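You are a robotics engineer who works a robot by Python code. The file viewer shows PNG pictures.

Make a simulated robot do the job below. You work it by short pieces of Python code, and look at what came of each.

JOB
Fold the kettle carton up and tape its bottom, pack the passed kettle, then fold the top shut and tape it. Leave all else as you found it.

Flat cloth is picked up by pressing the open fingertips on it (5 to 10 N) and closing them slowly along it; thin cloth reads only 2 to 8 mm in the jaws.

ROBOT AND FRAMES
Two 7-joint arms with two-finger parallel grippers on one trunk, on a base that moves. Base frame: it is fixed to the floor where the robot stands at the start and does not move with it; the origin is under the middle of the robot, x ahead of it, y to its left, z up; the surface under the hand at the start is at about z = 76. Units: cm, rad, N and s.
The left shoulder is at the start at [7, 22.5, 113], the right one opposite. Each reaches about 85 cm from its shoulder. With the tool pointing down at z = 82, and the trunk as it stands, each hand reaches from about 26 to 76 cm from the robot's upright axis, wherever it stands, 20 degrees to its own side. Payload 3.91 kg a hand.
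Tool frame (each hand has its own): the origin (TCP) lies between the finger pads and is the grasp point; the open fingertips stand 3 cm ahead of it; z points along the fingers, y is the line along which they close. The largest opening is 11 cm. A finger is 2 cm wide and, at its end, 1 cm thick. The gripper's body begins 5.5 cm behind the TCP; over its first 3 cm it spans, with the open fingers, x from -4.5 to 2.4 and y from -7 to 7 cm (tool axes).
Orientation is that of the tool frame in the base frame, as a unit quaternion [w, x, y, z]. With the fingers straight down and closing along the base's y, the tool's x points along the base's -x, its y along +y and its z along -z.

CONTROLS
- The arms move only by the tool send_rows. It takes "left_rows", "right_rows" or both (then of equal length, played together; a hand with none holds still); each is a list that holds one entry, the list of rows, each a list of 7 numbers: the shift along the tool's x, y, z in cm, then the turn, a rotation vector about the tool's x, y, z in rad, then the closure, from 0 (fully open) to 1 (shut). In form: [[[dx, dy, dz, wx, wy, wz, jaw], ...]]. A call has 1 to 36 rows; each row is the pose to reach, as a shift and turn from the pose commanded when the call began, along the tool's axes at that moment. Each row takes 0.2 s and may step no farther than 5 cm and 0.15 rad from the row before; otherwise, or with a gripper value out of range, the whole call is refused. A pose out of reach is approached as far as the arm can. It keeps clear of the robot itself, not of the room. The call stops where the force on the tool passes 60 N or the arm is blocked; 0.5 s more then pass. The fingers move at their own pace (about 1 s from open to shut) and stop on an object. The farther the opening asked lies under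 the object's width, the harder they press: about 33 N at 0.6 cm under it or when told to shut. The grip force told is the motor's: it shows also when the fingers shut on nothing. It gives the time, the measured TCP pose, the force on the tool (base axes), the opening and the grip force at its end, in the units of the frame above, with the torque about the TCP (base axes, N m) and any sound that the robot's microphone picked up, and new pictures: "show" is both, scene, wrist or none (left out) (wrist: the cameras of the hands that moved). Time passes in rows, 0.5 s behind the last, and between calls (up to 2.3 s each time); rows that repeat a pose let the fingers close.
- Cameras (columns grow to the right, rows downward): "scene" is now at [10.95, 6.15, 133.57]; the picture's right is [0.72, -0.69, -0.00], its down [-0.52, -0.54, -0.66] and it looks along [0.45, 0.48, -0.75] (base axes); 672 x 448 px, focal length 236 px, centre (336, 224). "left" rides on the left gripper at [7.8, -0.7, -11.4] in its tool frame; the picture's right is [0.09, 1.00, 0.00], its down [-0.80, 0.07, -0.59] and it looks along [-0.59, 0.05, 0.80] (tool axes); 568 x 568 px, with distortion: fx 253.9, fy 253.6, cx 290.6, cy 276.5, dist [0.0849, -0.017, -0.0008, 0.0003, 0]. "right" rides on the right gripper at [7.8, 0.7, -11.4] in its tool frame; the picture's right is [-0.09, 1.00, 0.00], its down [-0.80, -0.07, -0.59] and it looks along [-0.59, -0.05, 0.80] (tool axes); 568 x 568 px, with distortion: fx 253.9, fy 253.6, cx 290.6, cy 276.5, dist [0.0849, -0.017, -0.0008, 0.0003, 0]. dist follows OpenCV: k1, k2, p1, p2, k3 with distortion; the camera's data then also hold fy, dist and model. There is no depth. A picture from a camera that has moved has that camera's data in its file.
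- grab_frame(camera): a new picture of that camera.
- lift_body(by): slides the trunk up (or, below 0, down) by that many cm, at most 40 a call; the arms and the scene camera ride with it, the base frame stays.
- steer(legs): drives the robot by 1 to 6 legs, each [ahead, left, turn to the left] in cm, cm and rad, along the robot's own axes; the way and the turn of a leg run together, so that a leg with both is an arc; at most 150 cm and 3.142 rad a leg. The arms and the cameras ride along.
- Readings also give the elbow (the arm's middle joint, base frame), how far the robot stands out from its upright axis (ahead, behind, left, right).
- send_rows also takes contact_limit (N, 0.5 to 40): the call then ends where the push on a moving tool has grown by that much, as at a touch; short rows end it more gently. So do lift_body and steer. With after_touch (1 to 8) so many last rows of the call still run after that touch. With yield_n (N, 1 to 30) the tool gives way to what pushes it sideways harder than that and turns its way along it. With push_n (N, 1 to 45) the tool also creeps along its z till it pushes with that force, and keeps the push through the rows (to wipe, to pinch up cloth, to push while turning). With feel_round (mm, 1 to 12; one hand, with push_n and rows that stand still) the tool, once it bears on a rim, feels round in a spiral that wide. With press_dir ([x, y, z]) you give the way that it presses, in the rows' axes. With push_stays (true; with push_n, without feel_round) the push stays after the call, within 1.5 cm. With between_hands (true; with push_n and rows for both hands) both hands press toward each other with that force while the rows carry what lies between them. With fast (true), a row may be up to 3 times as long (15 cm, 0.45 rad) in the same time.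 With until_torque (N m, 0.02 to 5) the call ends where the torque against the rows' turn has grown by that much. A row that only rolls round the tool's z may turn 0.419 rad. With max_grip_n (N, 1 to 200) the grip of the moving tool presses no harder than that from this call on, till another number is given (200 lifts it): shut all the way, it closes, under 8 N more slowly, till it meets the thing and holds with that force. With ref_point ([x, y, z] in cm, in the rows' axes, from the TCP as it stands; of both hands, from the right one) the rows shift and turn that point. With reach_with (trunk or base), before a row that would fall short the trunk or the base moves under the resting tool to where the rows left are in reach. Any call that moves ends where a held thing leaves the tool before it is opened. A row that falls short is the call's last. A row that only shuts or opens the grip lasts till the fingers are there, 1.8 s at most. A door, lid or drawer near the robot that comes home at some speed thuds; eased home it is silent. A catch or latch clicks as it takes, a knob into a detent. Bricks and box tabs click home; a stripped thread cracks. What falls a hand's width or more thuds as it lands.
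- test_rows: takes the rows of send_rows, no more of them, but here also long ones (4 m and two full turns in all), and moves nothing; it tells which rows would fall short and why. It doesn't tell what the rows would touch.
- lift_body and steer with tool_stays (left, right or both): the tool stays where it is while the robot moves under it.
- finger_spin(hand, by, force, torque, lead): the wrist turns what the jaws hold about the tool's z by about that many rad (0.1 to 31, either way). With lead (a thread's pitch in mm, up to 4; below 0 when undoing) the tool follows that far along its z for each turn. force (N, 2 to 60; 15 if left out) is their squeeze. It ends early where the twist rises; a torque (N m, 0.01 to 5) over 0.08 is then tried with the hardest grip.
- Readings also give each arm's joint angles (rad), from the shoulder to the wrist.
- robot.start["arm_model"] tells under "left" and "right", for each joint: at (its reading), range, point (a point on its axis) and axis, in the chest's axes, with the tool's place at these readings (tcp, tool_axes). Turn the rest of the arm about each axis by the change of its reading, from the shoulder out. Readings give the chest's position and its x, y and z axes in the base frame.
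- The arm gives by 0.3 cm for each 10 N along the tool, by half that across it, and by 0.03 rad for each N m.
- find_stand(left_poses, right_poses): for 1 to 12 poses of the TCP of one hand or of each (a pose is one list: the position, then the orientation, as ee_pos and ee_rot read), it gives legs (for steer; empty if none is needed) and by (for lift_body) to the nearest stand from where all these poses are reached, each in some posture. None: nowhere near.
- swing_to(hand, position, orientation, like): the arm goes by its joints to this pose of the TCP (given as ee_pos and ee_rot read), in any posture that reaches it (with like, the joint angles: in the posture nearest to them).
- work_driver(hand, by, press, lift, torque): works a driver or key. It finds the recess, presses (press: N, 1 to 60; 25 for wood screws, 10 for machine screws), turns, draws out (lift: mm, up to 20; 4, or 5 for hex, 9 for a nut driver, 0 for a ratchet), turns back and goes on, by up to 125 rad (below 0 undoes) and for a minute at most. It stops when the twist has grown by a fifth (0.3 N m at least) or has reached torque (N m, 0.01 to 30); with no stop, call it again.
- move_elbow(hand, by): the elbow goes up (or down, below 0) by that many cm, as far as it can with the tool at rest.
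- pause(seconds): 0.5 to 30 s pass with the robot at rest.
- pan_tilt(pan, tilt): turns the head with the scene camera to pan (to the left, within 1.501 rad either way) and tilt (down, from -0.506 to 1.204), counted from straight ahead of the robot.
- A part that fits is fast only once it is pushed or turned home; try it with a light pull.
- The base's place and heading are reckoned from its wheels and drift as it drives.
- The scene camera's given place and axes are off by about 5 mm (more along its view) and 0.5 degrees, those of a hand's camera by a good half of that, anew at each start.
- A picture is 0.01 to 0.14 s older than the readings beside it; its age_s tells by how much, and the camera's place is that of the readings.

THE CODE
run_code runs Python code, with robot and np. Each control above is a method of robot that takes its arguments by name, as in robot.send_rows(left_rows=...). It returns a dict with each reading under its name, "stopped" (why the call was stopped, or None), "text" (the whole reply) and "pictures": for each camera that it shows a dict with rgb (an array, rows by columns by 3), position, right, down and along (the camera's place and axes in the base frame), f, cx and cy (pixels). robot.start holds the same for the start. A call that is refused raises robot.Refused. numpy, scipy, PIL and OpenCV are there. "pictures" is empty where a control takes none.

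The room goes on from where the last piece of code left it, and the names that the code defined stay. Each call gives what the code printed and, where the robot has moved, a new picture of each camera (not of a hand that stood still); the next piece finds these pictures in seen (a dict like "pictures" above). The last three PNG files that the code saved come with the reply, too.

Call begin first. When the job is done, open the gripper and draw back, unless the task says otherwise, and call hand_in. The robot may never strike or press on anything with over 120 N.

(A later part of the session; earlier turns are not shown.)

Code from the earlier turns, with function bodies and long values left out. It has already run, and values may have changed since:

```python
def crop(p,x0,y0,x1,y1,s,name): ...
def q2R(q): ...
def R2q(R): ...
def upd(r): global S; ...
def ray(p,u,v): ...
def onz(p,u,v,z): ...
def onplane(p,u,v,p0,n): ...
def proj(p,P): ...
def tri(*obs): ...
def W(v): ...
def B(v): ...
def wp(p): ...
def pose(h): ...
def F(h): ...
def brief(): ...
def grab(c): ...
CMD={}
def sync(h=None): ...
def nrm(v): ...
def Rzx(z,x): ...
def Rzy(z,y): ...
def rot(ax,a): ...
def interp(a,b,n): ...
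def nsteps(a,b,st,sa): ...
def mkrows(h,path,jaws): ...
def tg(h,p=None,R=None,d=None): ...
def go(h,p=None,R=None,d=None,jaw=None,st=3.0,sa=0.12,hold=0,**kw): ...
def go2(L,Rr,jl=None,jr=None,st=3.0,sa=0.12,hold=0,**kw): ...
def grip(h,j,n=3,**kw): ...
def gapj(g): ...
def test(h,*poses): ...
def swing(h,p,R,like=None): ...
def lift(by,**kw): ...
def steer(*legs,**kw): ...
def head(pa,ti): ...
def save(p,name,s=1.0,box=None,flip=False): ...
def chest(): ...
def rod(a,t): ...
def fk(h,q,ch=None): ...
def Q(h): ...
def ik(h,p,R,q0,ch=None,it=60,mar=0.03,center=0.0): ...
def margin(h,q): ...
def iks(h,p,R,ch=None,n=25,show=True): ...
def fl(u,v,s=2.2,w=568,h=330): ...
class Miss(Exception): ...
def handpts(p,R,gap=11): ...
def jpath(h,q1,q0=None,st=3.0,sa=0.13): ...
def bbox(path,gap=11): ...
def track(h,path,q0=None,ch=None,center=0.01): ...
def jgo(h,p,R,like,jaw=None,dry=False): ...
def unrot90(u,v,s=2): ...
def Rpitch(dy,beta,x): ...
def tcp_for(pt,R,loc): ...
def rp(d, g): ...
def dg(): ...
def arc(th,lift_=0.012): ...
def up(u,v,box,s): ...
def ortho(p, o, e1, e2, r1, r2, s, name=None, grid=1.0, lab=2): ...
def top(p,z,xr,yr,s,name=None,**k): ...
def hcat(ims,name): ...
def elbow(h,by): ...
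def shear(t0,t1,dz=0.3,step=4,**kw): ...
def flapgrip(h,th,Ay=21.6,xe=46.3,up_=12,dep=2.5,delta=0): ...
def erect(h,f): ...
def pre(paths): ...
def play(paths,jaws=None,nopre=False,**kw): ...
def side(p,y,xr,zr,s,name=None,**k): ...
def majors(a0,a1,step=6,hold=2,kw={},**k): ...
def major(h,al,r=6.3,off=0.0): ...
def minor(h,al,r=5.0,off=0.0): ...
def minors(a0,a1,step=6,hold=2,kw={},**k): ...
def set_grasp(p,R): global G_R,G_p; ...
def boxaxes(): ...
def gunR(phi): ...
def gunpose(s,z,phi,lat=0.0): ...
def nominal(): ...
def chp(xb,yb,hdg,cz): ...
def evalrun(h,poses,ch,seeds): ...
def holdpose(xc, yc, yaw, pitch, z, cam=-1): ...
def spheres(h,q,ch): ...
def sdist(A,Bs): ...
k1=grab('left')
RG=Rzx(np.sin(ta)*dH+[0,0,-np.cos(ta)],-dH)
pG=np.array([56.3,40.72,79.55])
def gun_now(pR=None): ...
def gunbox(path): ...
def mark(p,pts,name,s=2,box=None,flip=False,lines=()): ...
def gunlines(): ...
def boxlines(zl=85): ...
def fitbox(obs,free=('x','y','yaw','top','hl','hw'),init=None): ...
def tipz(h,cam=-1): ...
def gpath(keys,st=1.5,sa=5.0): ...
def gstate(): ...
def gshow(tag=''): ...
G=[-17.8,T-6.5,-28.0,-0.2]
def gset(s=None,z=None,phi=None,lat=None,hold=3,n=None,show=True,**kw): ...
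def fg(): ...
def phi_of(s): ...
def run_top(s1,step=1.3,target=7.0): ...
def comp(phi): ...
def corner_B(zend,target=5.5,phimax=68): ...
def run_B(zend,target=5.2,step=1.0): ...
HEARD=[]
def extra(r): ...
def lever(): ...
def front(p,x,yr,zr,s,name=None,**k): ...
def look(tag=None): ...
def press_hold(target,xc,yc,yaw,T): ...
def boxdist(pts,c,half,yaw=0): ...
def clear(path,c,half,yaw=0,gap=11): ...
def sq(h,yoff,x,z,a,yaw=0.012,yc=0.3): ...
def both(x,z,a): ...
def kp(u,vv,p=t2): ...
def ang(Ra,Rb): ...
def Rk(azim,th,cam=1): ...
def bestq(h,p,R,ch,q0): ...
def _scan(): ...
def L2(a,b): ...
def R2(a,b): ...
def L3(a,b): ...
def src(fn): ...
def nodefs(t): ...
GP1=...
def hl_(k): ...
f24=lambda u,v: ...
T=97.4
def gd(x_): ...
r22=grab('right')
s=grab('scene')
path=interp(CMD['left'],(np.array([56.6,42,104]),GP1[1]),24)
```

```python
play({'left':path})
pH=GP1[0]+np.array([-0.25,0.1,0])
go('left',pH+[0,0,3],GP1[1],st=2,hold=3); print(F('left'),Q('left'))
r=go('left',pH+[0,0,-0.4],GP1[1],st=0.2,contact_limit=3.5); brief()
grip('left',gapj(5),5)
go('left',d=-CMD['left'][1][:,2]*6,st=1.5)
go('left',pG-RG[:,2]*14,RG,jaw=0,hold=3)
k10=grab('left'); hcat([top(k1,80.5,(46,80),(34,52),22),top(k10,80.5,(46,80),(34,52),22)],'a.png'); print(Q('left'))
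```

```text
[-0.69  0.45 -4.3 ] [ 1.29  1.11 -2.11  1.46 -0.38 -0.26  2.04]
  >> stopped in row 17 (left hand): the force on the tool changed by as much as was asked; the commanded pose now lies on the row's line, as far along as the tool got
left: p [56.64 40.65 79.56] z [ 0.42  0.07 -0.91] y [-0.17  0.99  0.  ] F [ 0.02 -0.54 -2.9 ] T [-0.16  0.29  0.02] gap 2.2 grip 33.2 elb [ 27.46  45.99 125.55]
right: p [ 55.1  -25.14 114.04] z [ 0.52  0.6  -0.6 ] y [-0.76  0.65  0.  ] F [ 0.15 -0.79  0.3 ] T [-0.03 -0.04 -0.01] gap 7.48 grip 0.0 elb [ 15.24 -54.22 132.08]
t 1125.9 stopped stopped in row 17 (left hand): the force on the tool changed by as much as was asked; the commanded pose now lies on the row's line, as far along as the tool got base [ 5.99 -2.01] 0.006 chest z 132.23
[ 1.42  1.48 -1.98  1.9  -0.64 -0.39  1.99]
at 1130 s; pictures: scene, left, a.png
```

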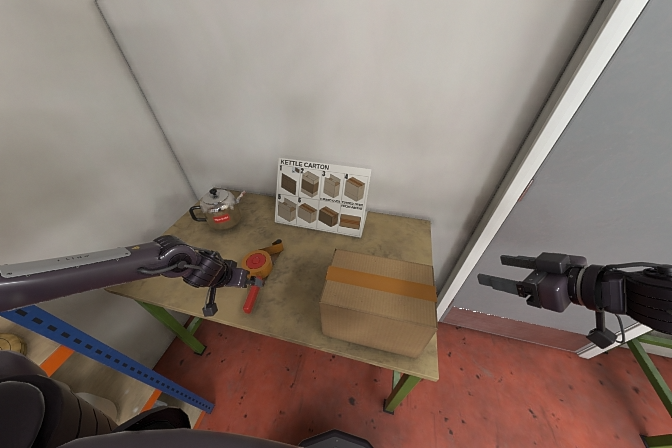

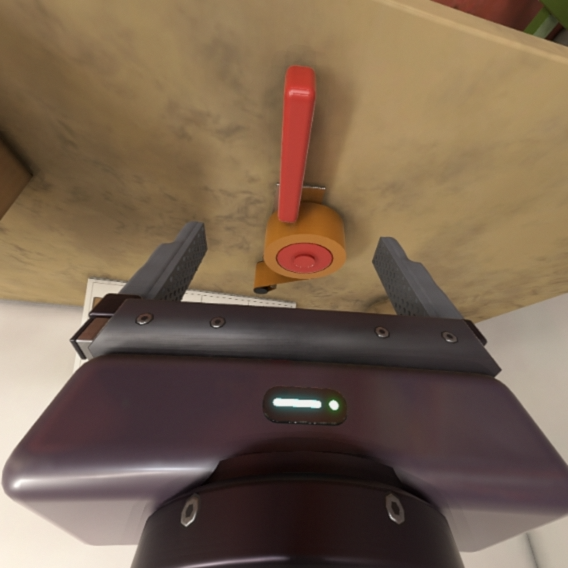

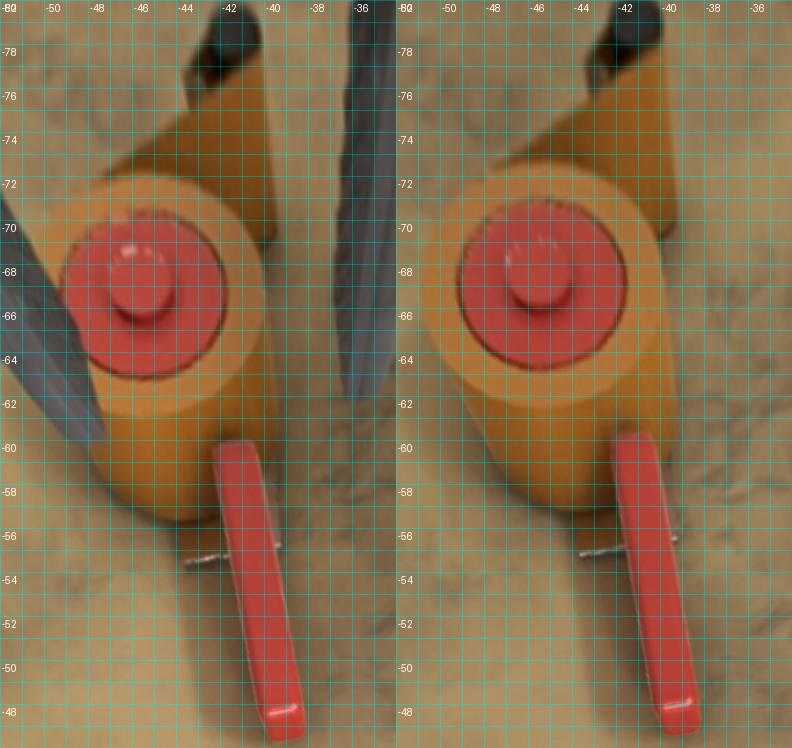

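```python
go('left',[52,38,108],RG,st=2.5)
go('left',[54,30,108.5],Rzx([0.2,-1,-0.8],[0,0,-1]),st=2.5,sa=0.1,hold=2); print(Q('left'))
l9=grab('left'); mark(l9,[],'a.png',2.4,(0,0,568,330),True,[])
side(l9,-1.65+14.8,(44,70),(74,100),26,'b.png',grid=0)
side(r22,-1.65-14.8,(44,70),(74,100),26,'c.png',grid=0)
```

```text
[ 1.51  1.41 -1.67  1.64 -0.93  0.78  0.62]
at 1136 s; pictures: scene, left, a.png, b.png, c.png
```

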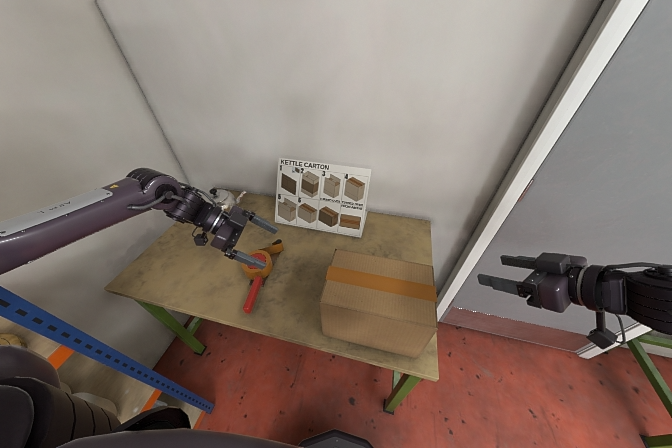

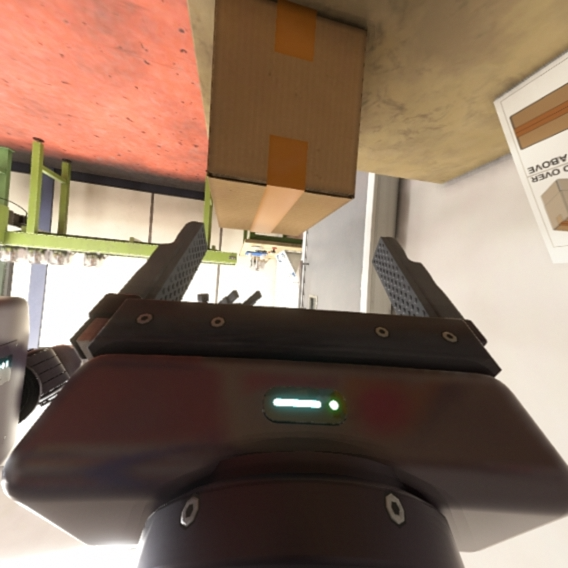

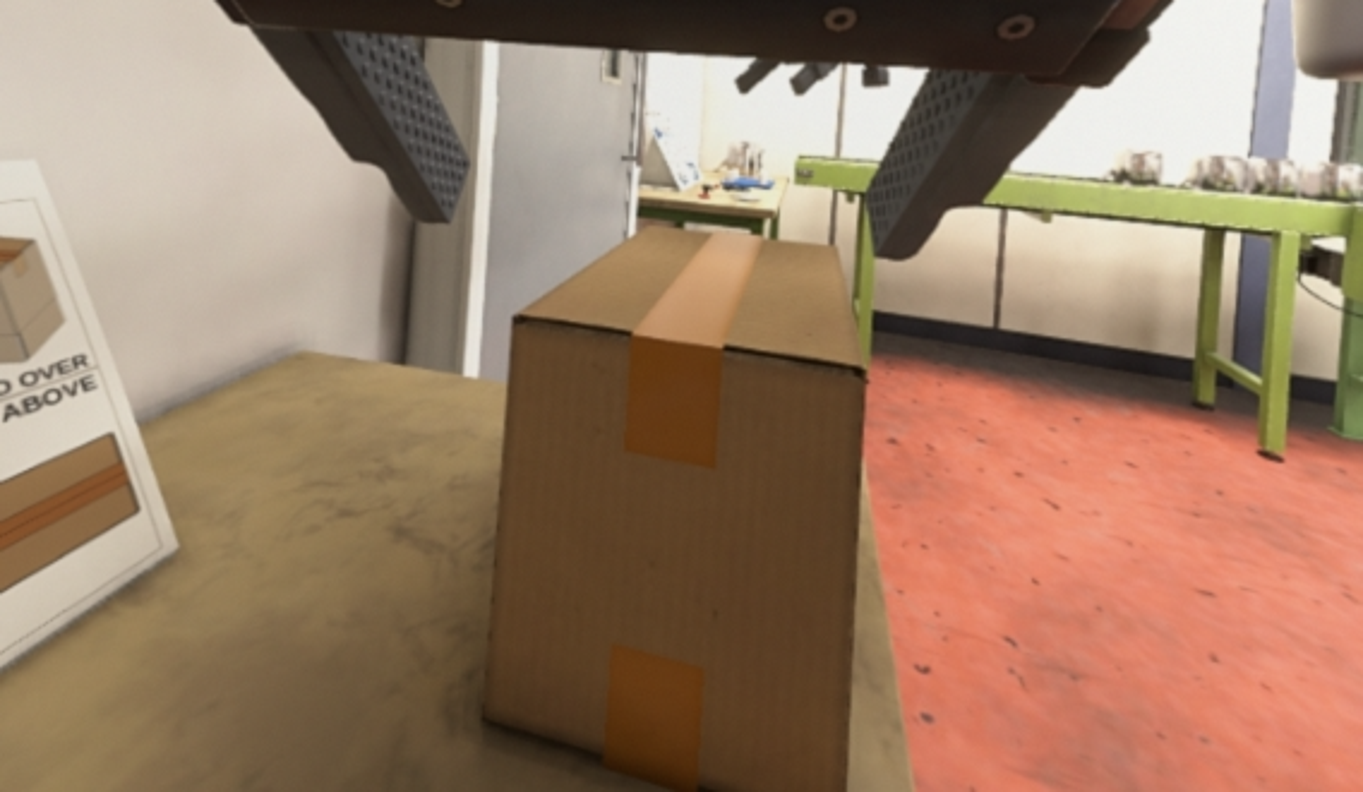

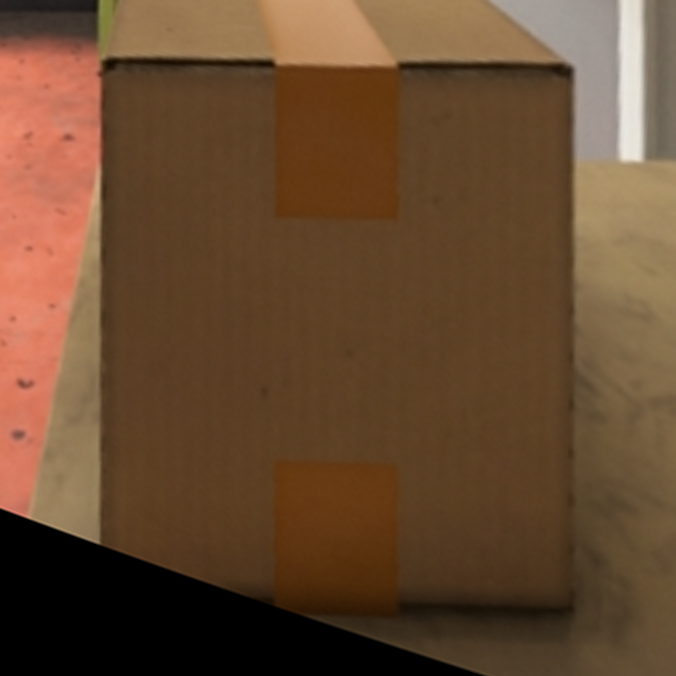

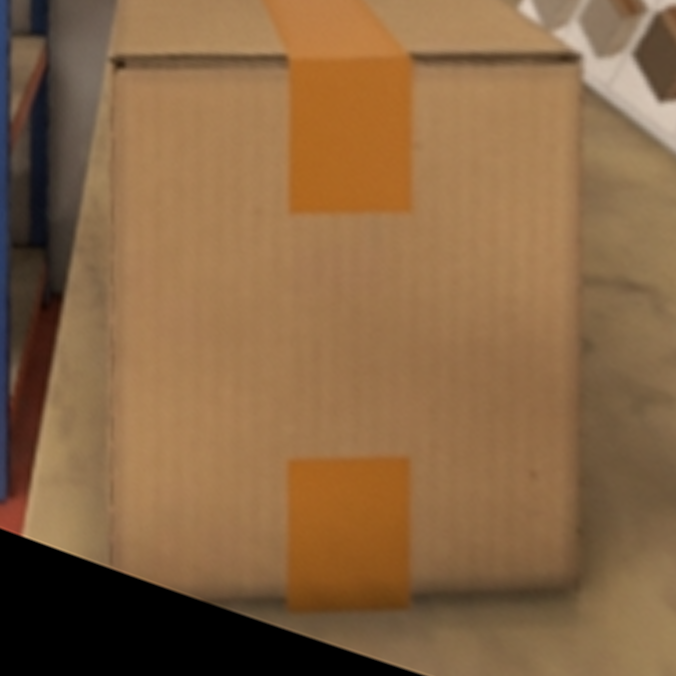

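```python
go2((np.array([48,32,118.]),Rzx([0.6,-0.6,-0.8],[0,0,-1])),(np.array([48,-36,118.]),Rzx([0.6,0.6,-0.8],[0,0,-1])),jl=0.0,jr=0.0,st=2.0,sa=0.08,hold=4)
steer([-8,0,0])
upd(robot.pause(seconds=10))
head(1.25,0.5); f1=grab('scene'); save(f1,'a.png',1.5)
head(0.3,0.8); f2=grab('scene'); save(f2,'b.png',2)
brief()
```

```text
left: p [ 39.92  31.82 117.85] z [ 0.52 -0.51 -0.69] y [0.71 0.71 0.  ] F [-0.02  0.85 -0.9 ] T [-0.02  0.05  0.  ] gap 11.0 grip 0.0 elb [ -2.46  49.48 131.07]
right: p [ 39.98 -35.7  117.89] z [ 0.51  0.52 -0.69] y [-0.71  0.71  0.  ] F [0.48 0.47 0.3 ] T [0.02 0.03 0.02] gap 10.98 grip 0.1 elb [ -3.23 -52.71 137.89]
t 1154.3 stopped None base [-2.3 -1.8] 0.012 chest z 132.12
at 1154 s; pictures: scene, right, left, a.png, b.png
```

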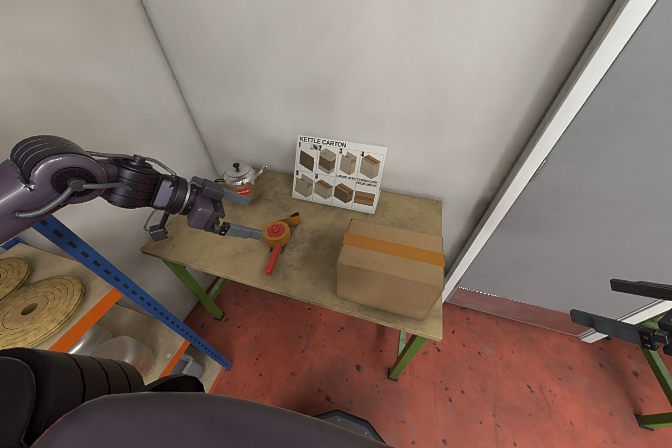

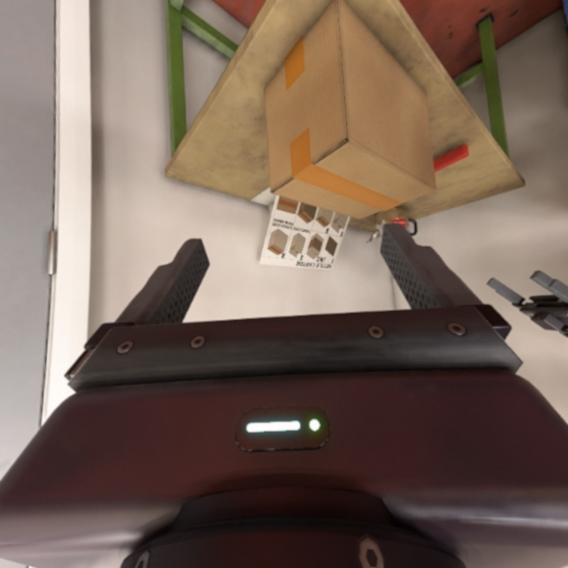

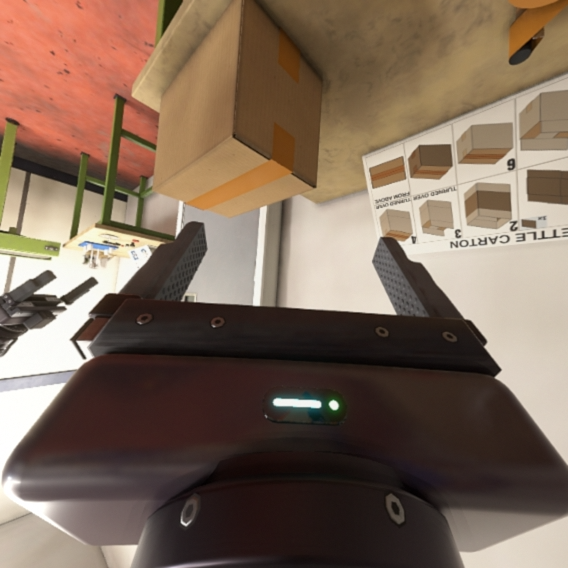

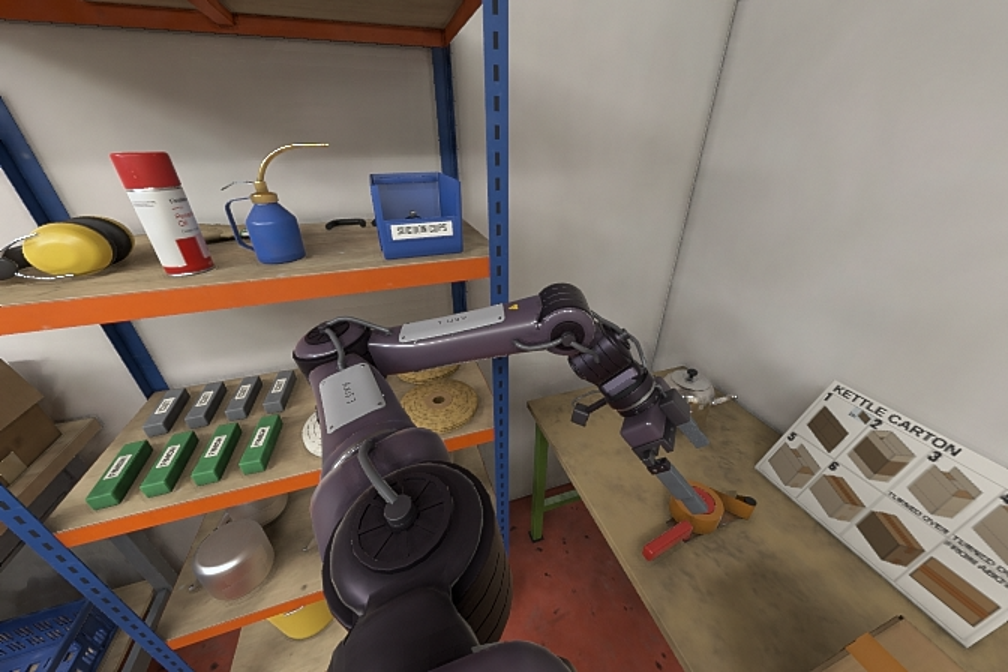

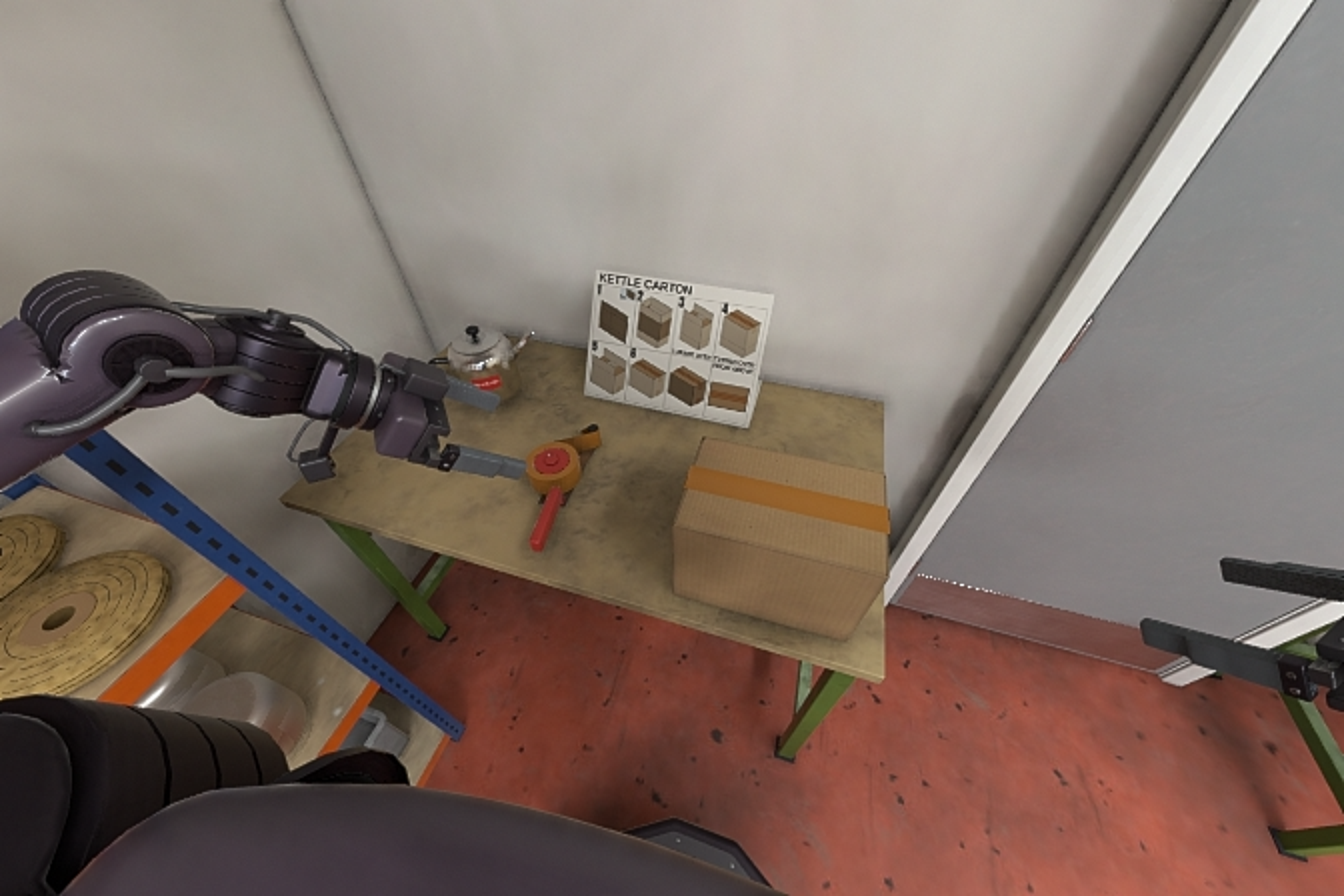

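Request:
hand_in()

```text
Handed in.
```

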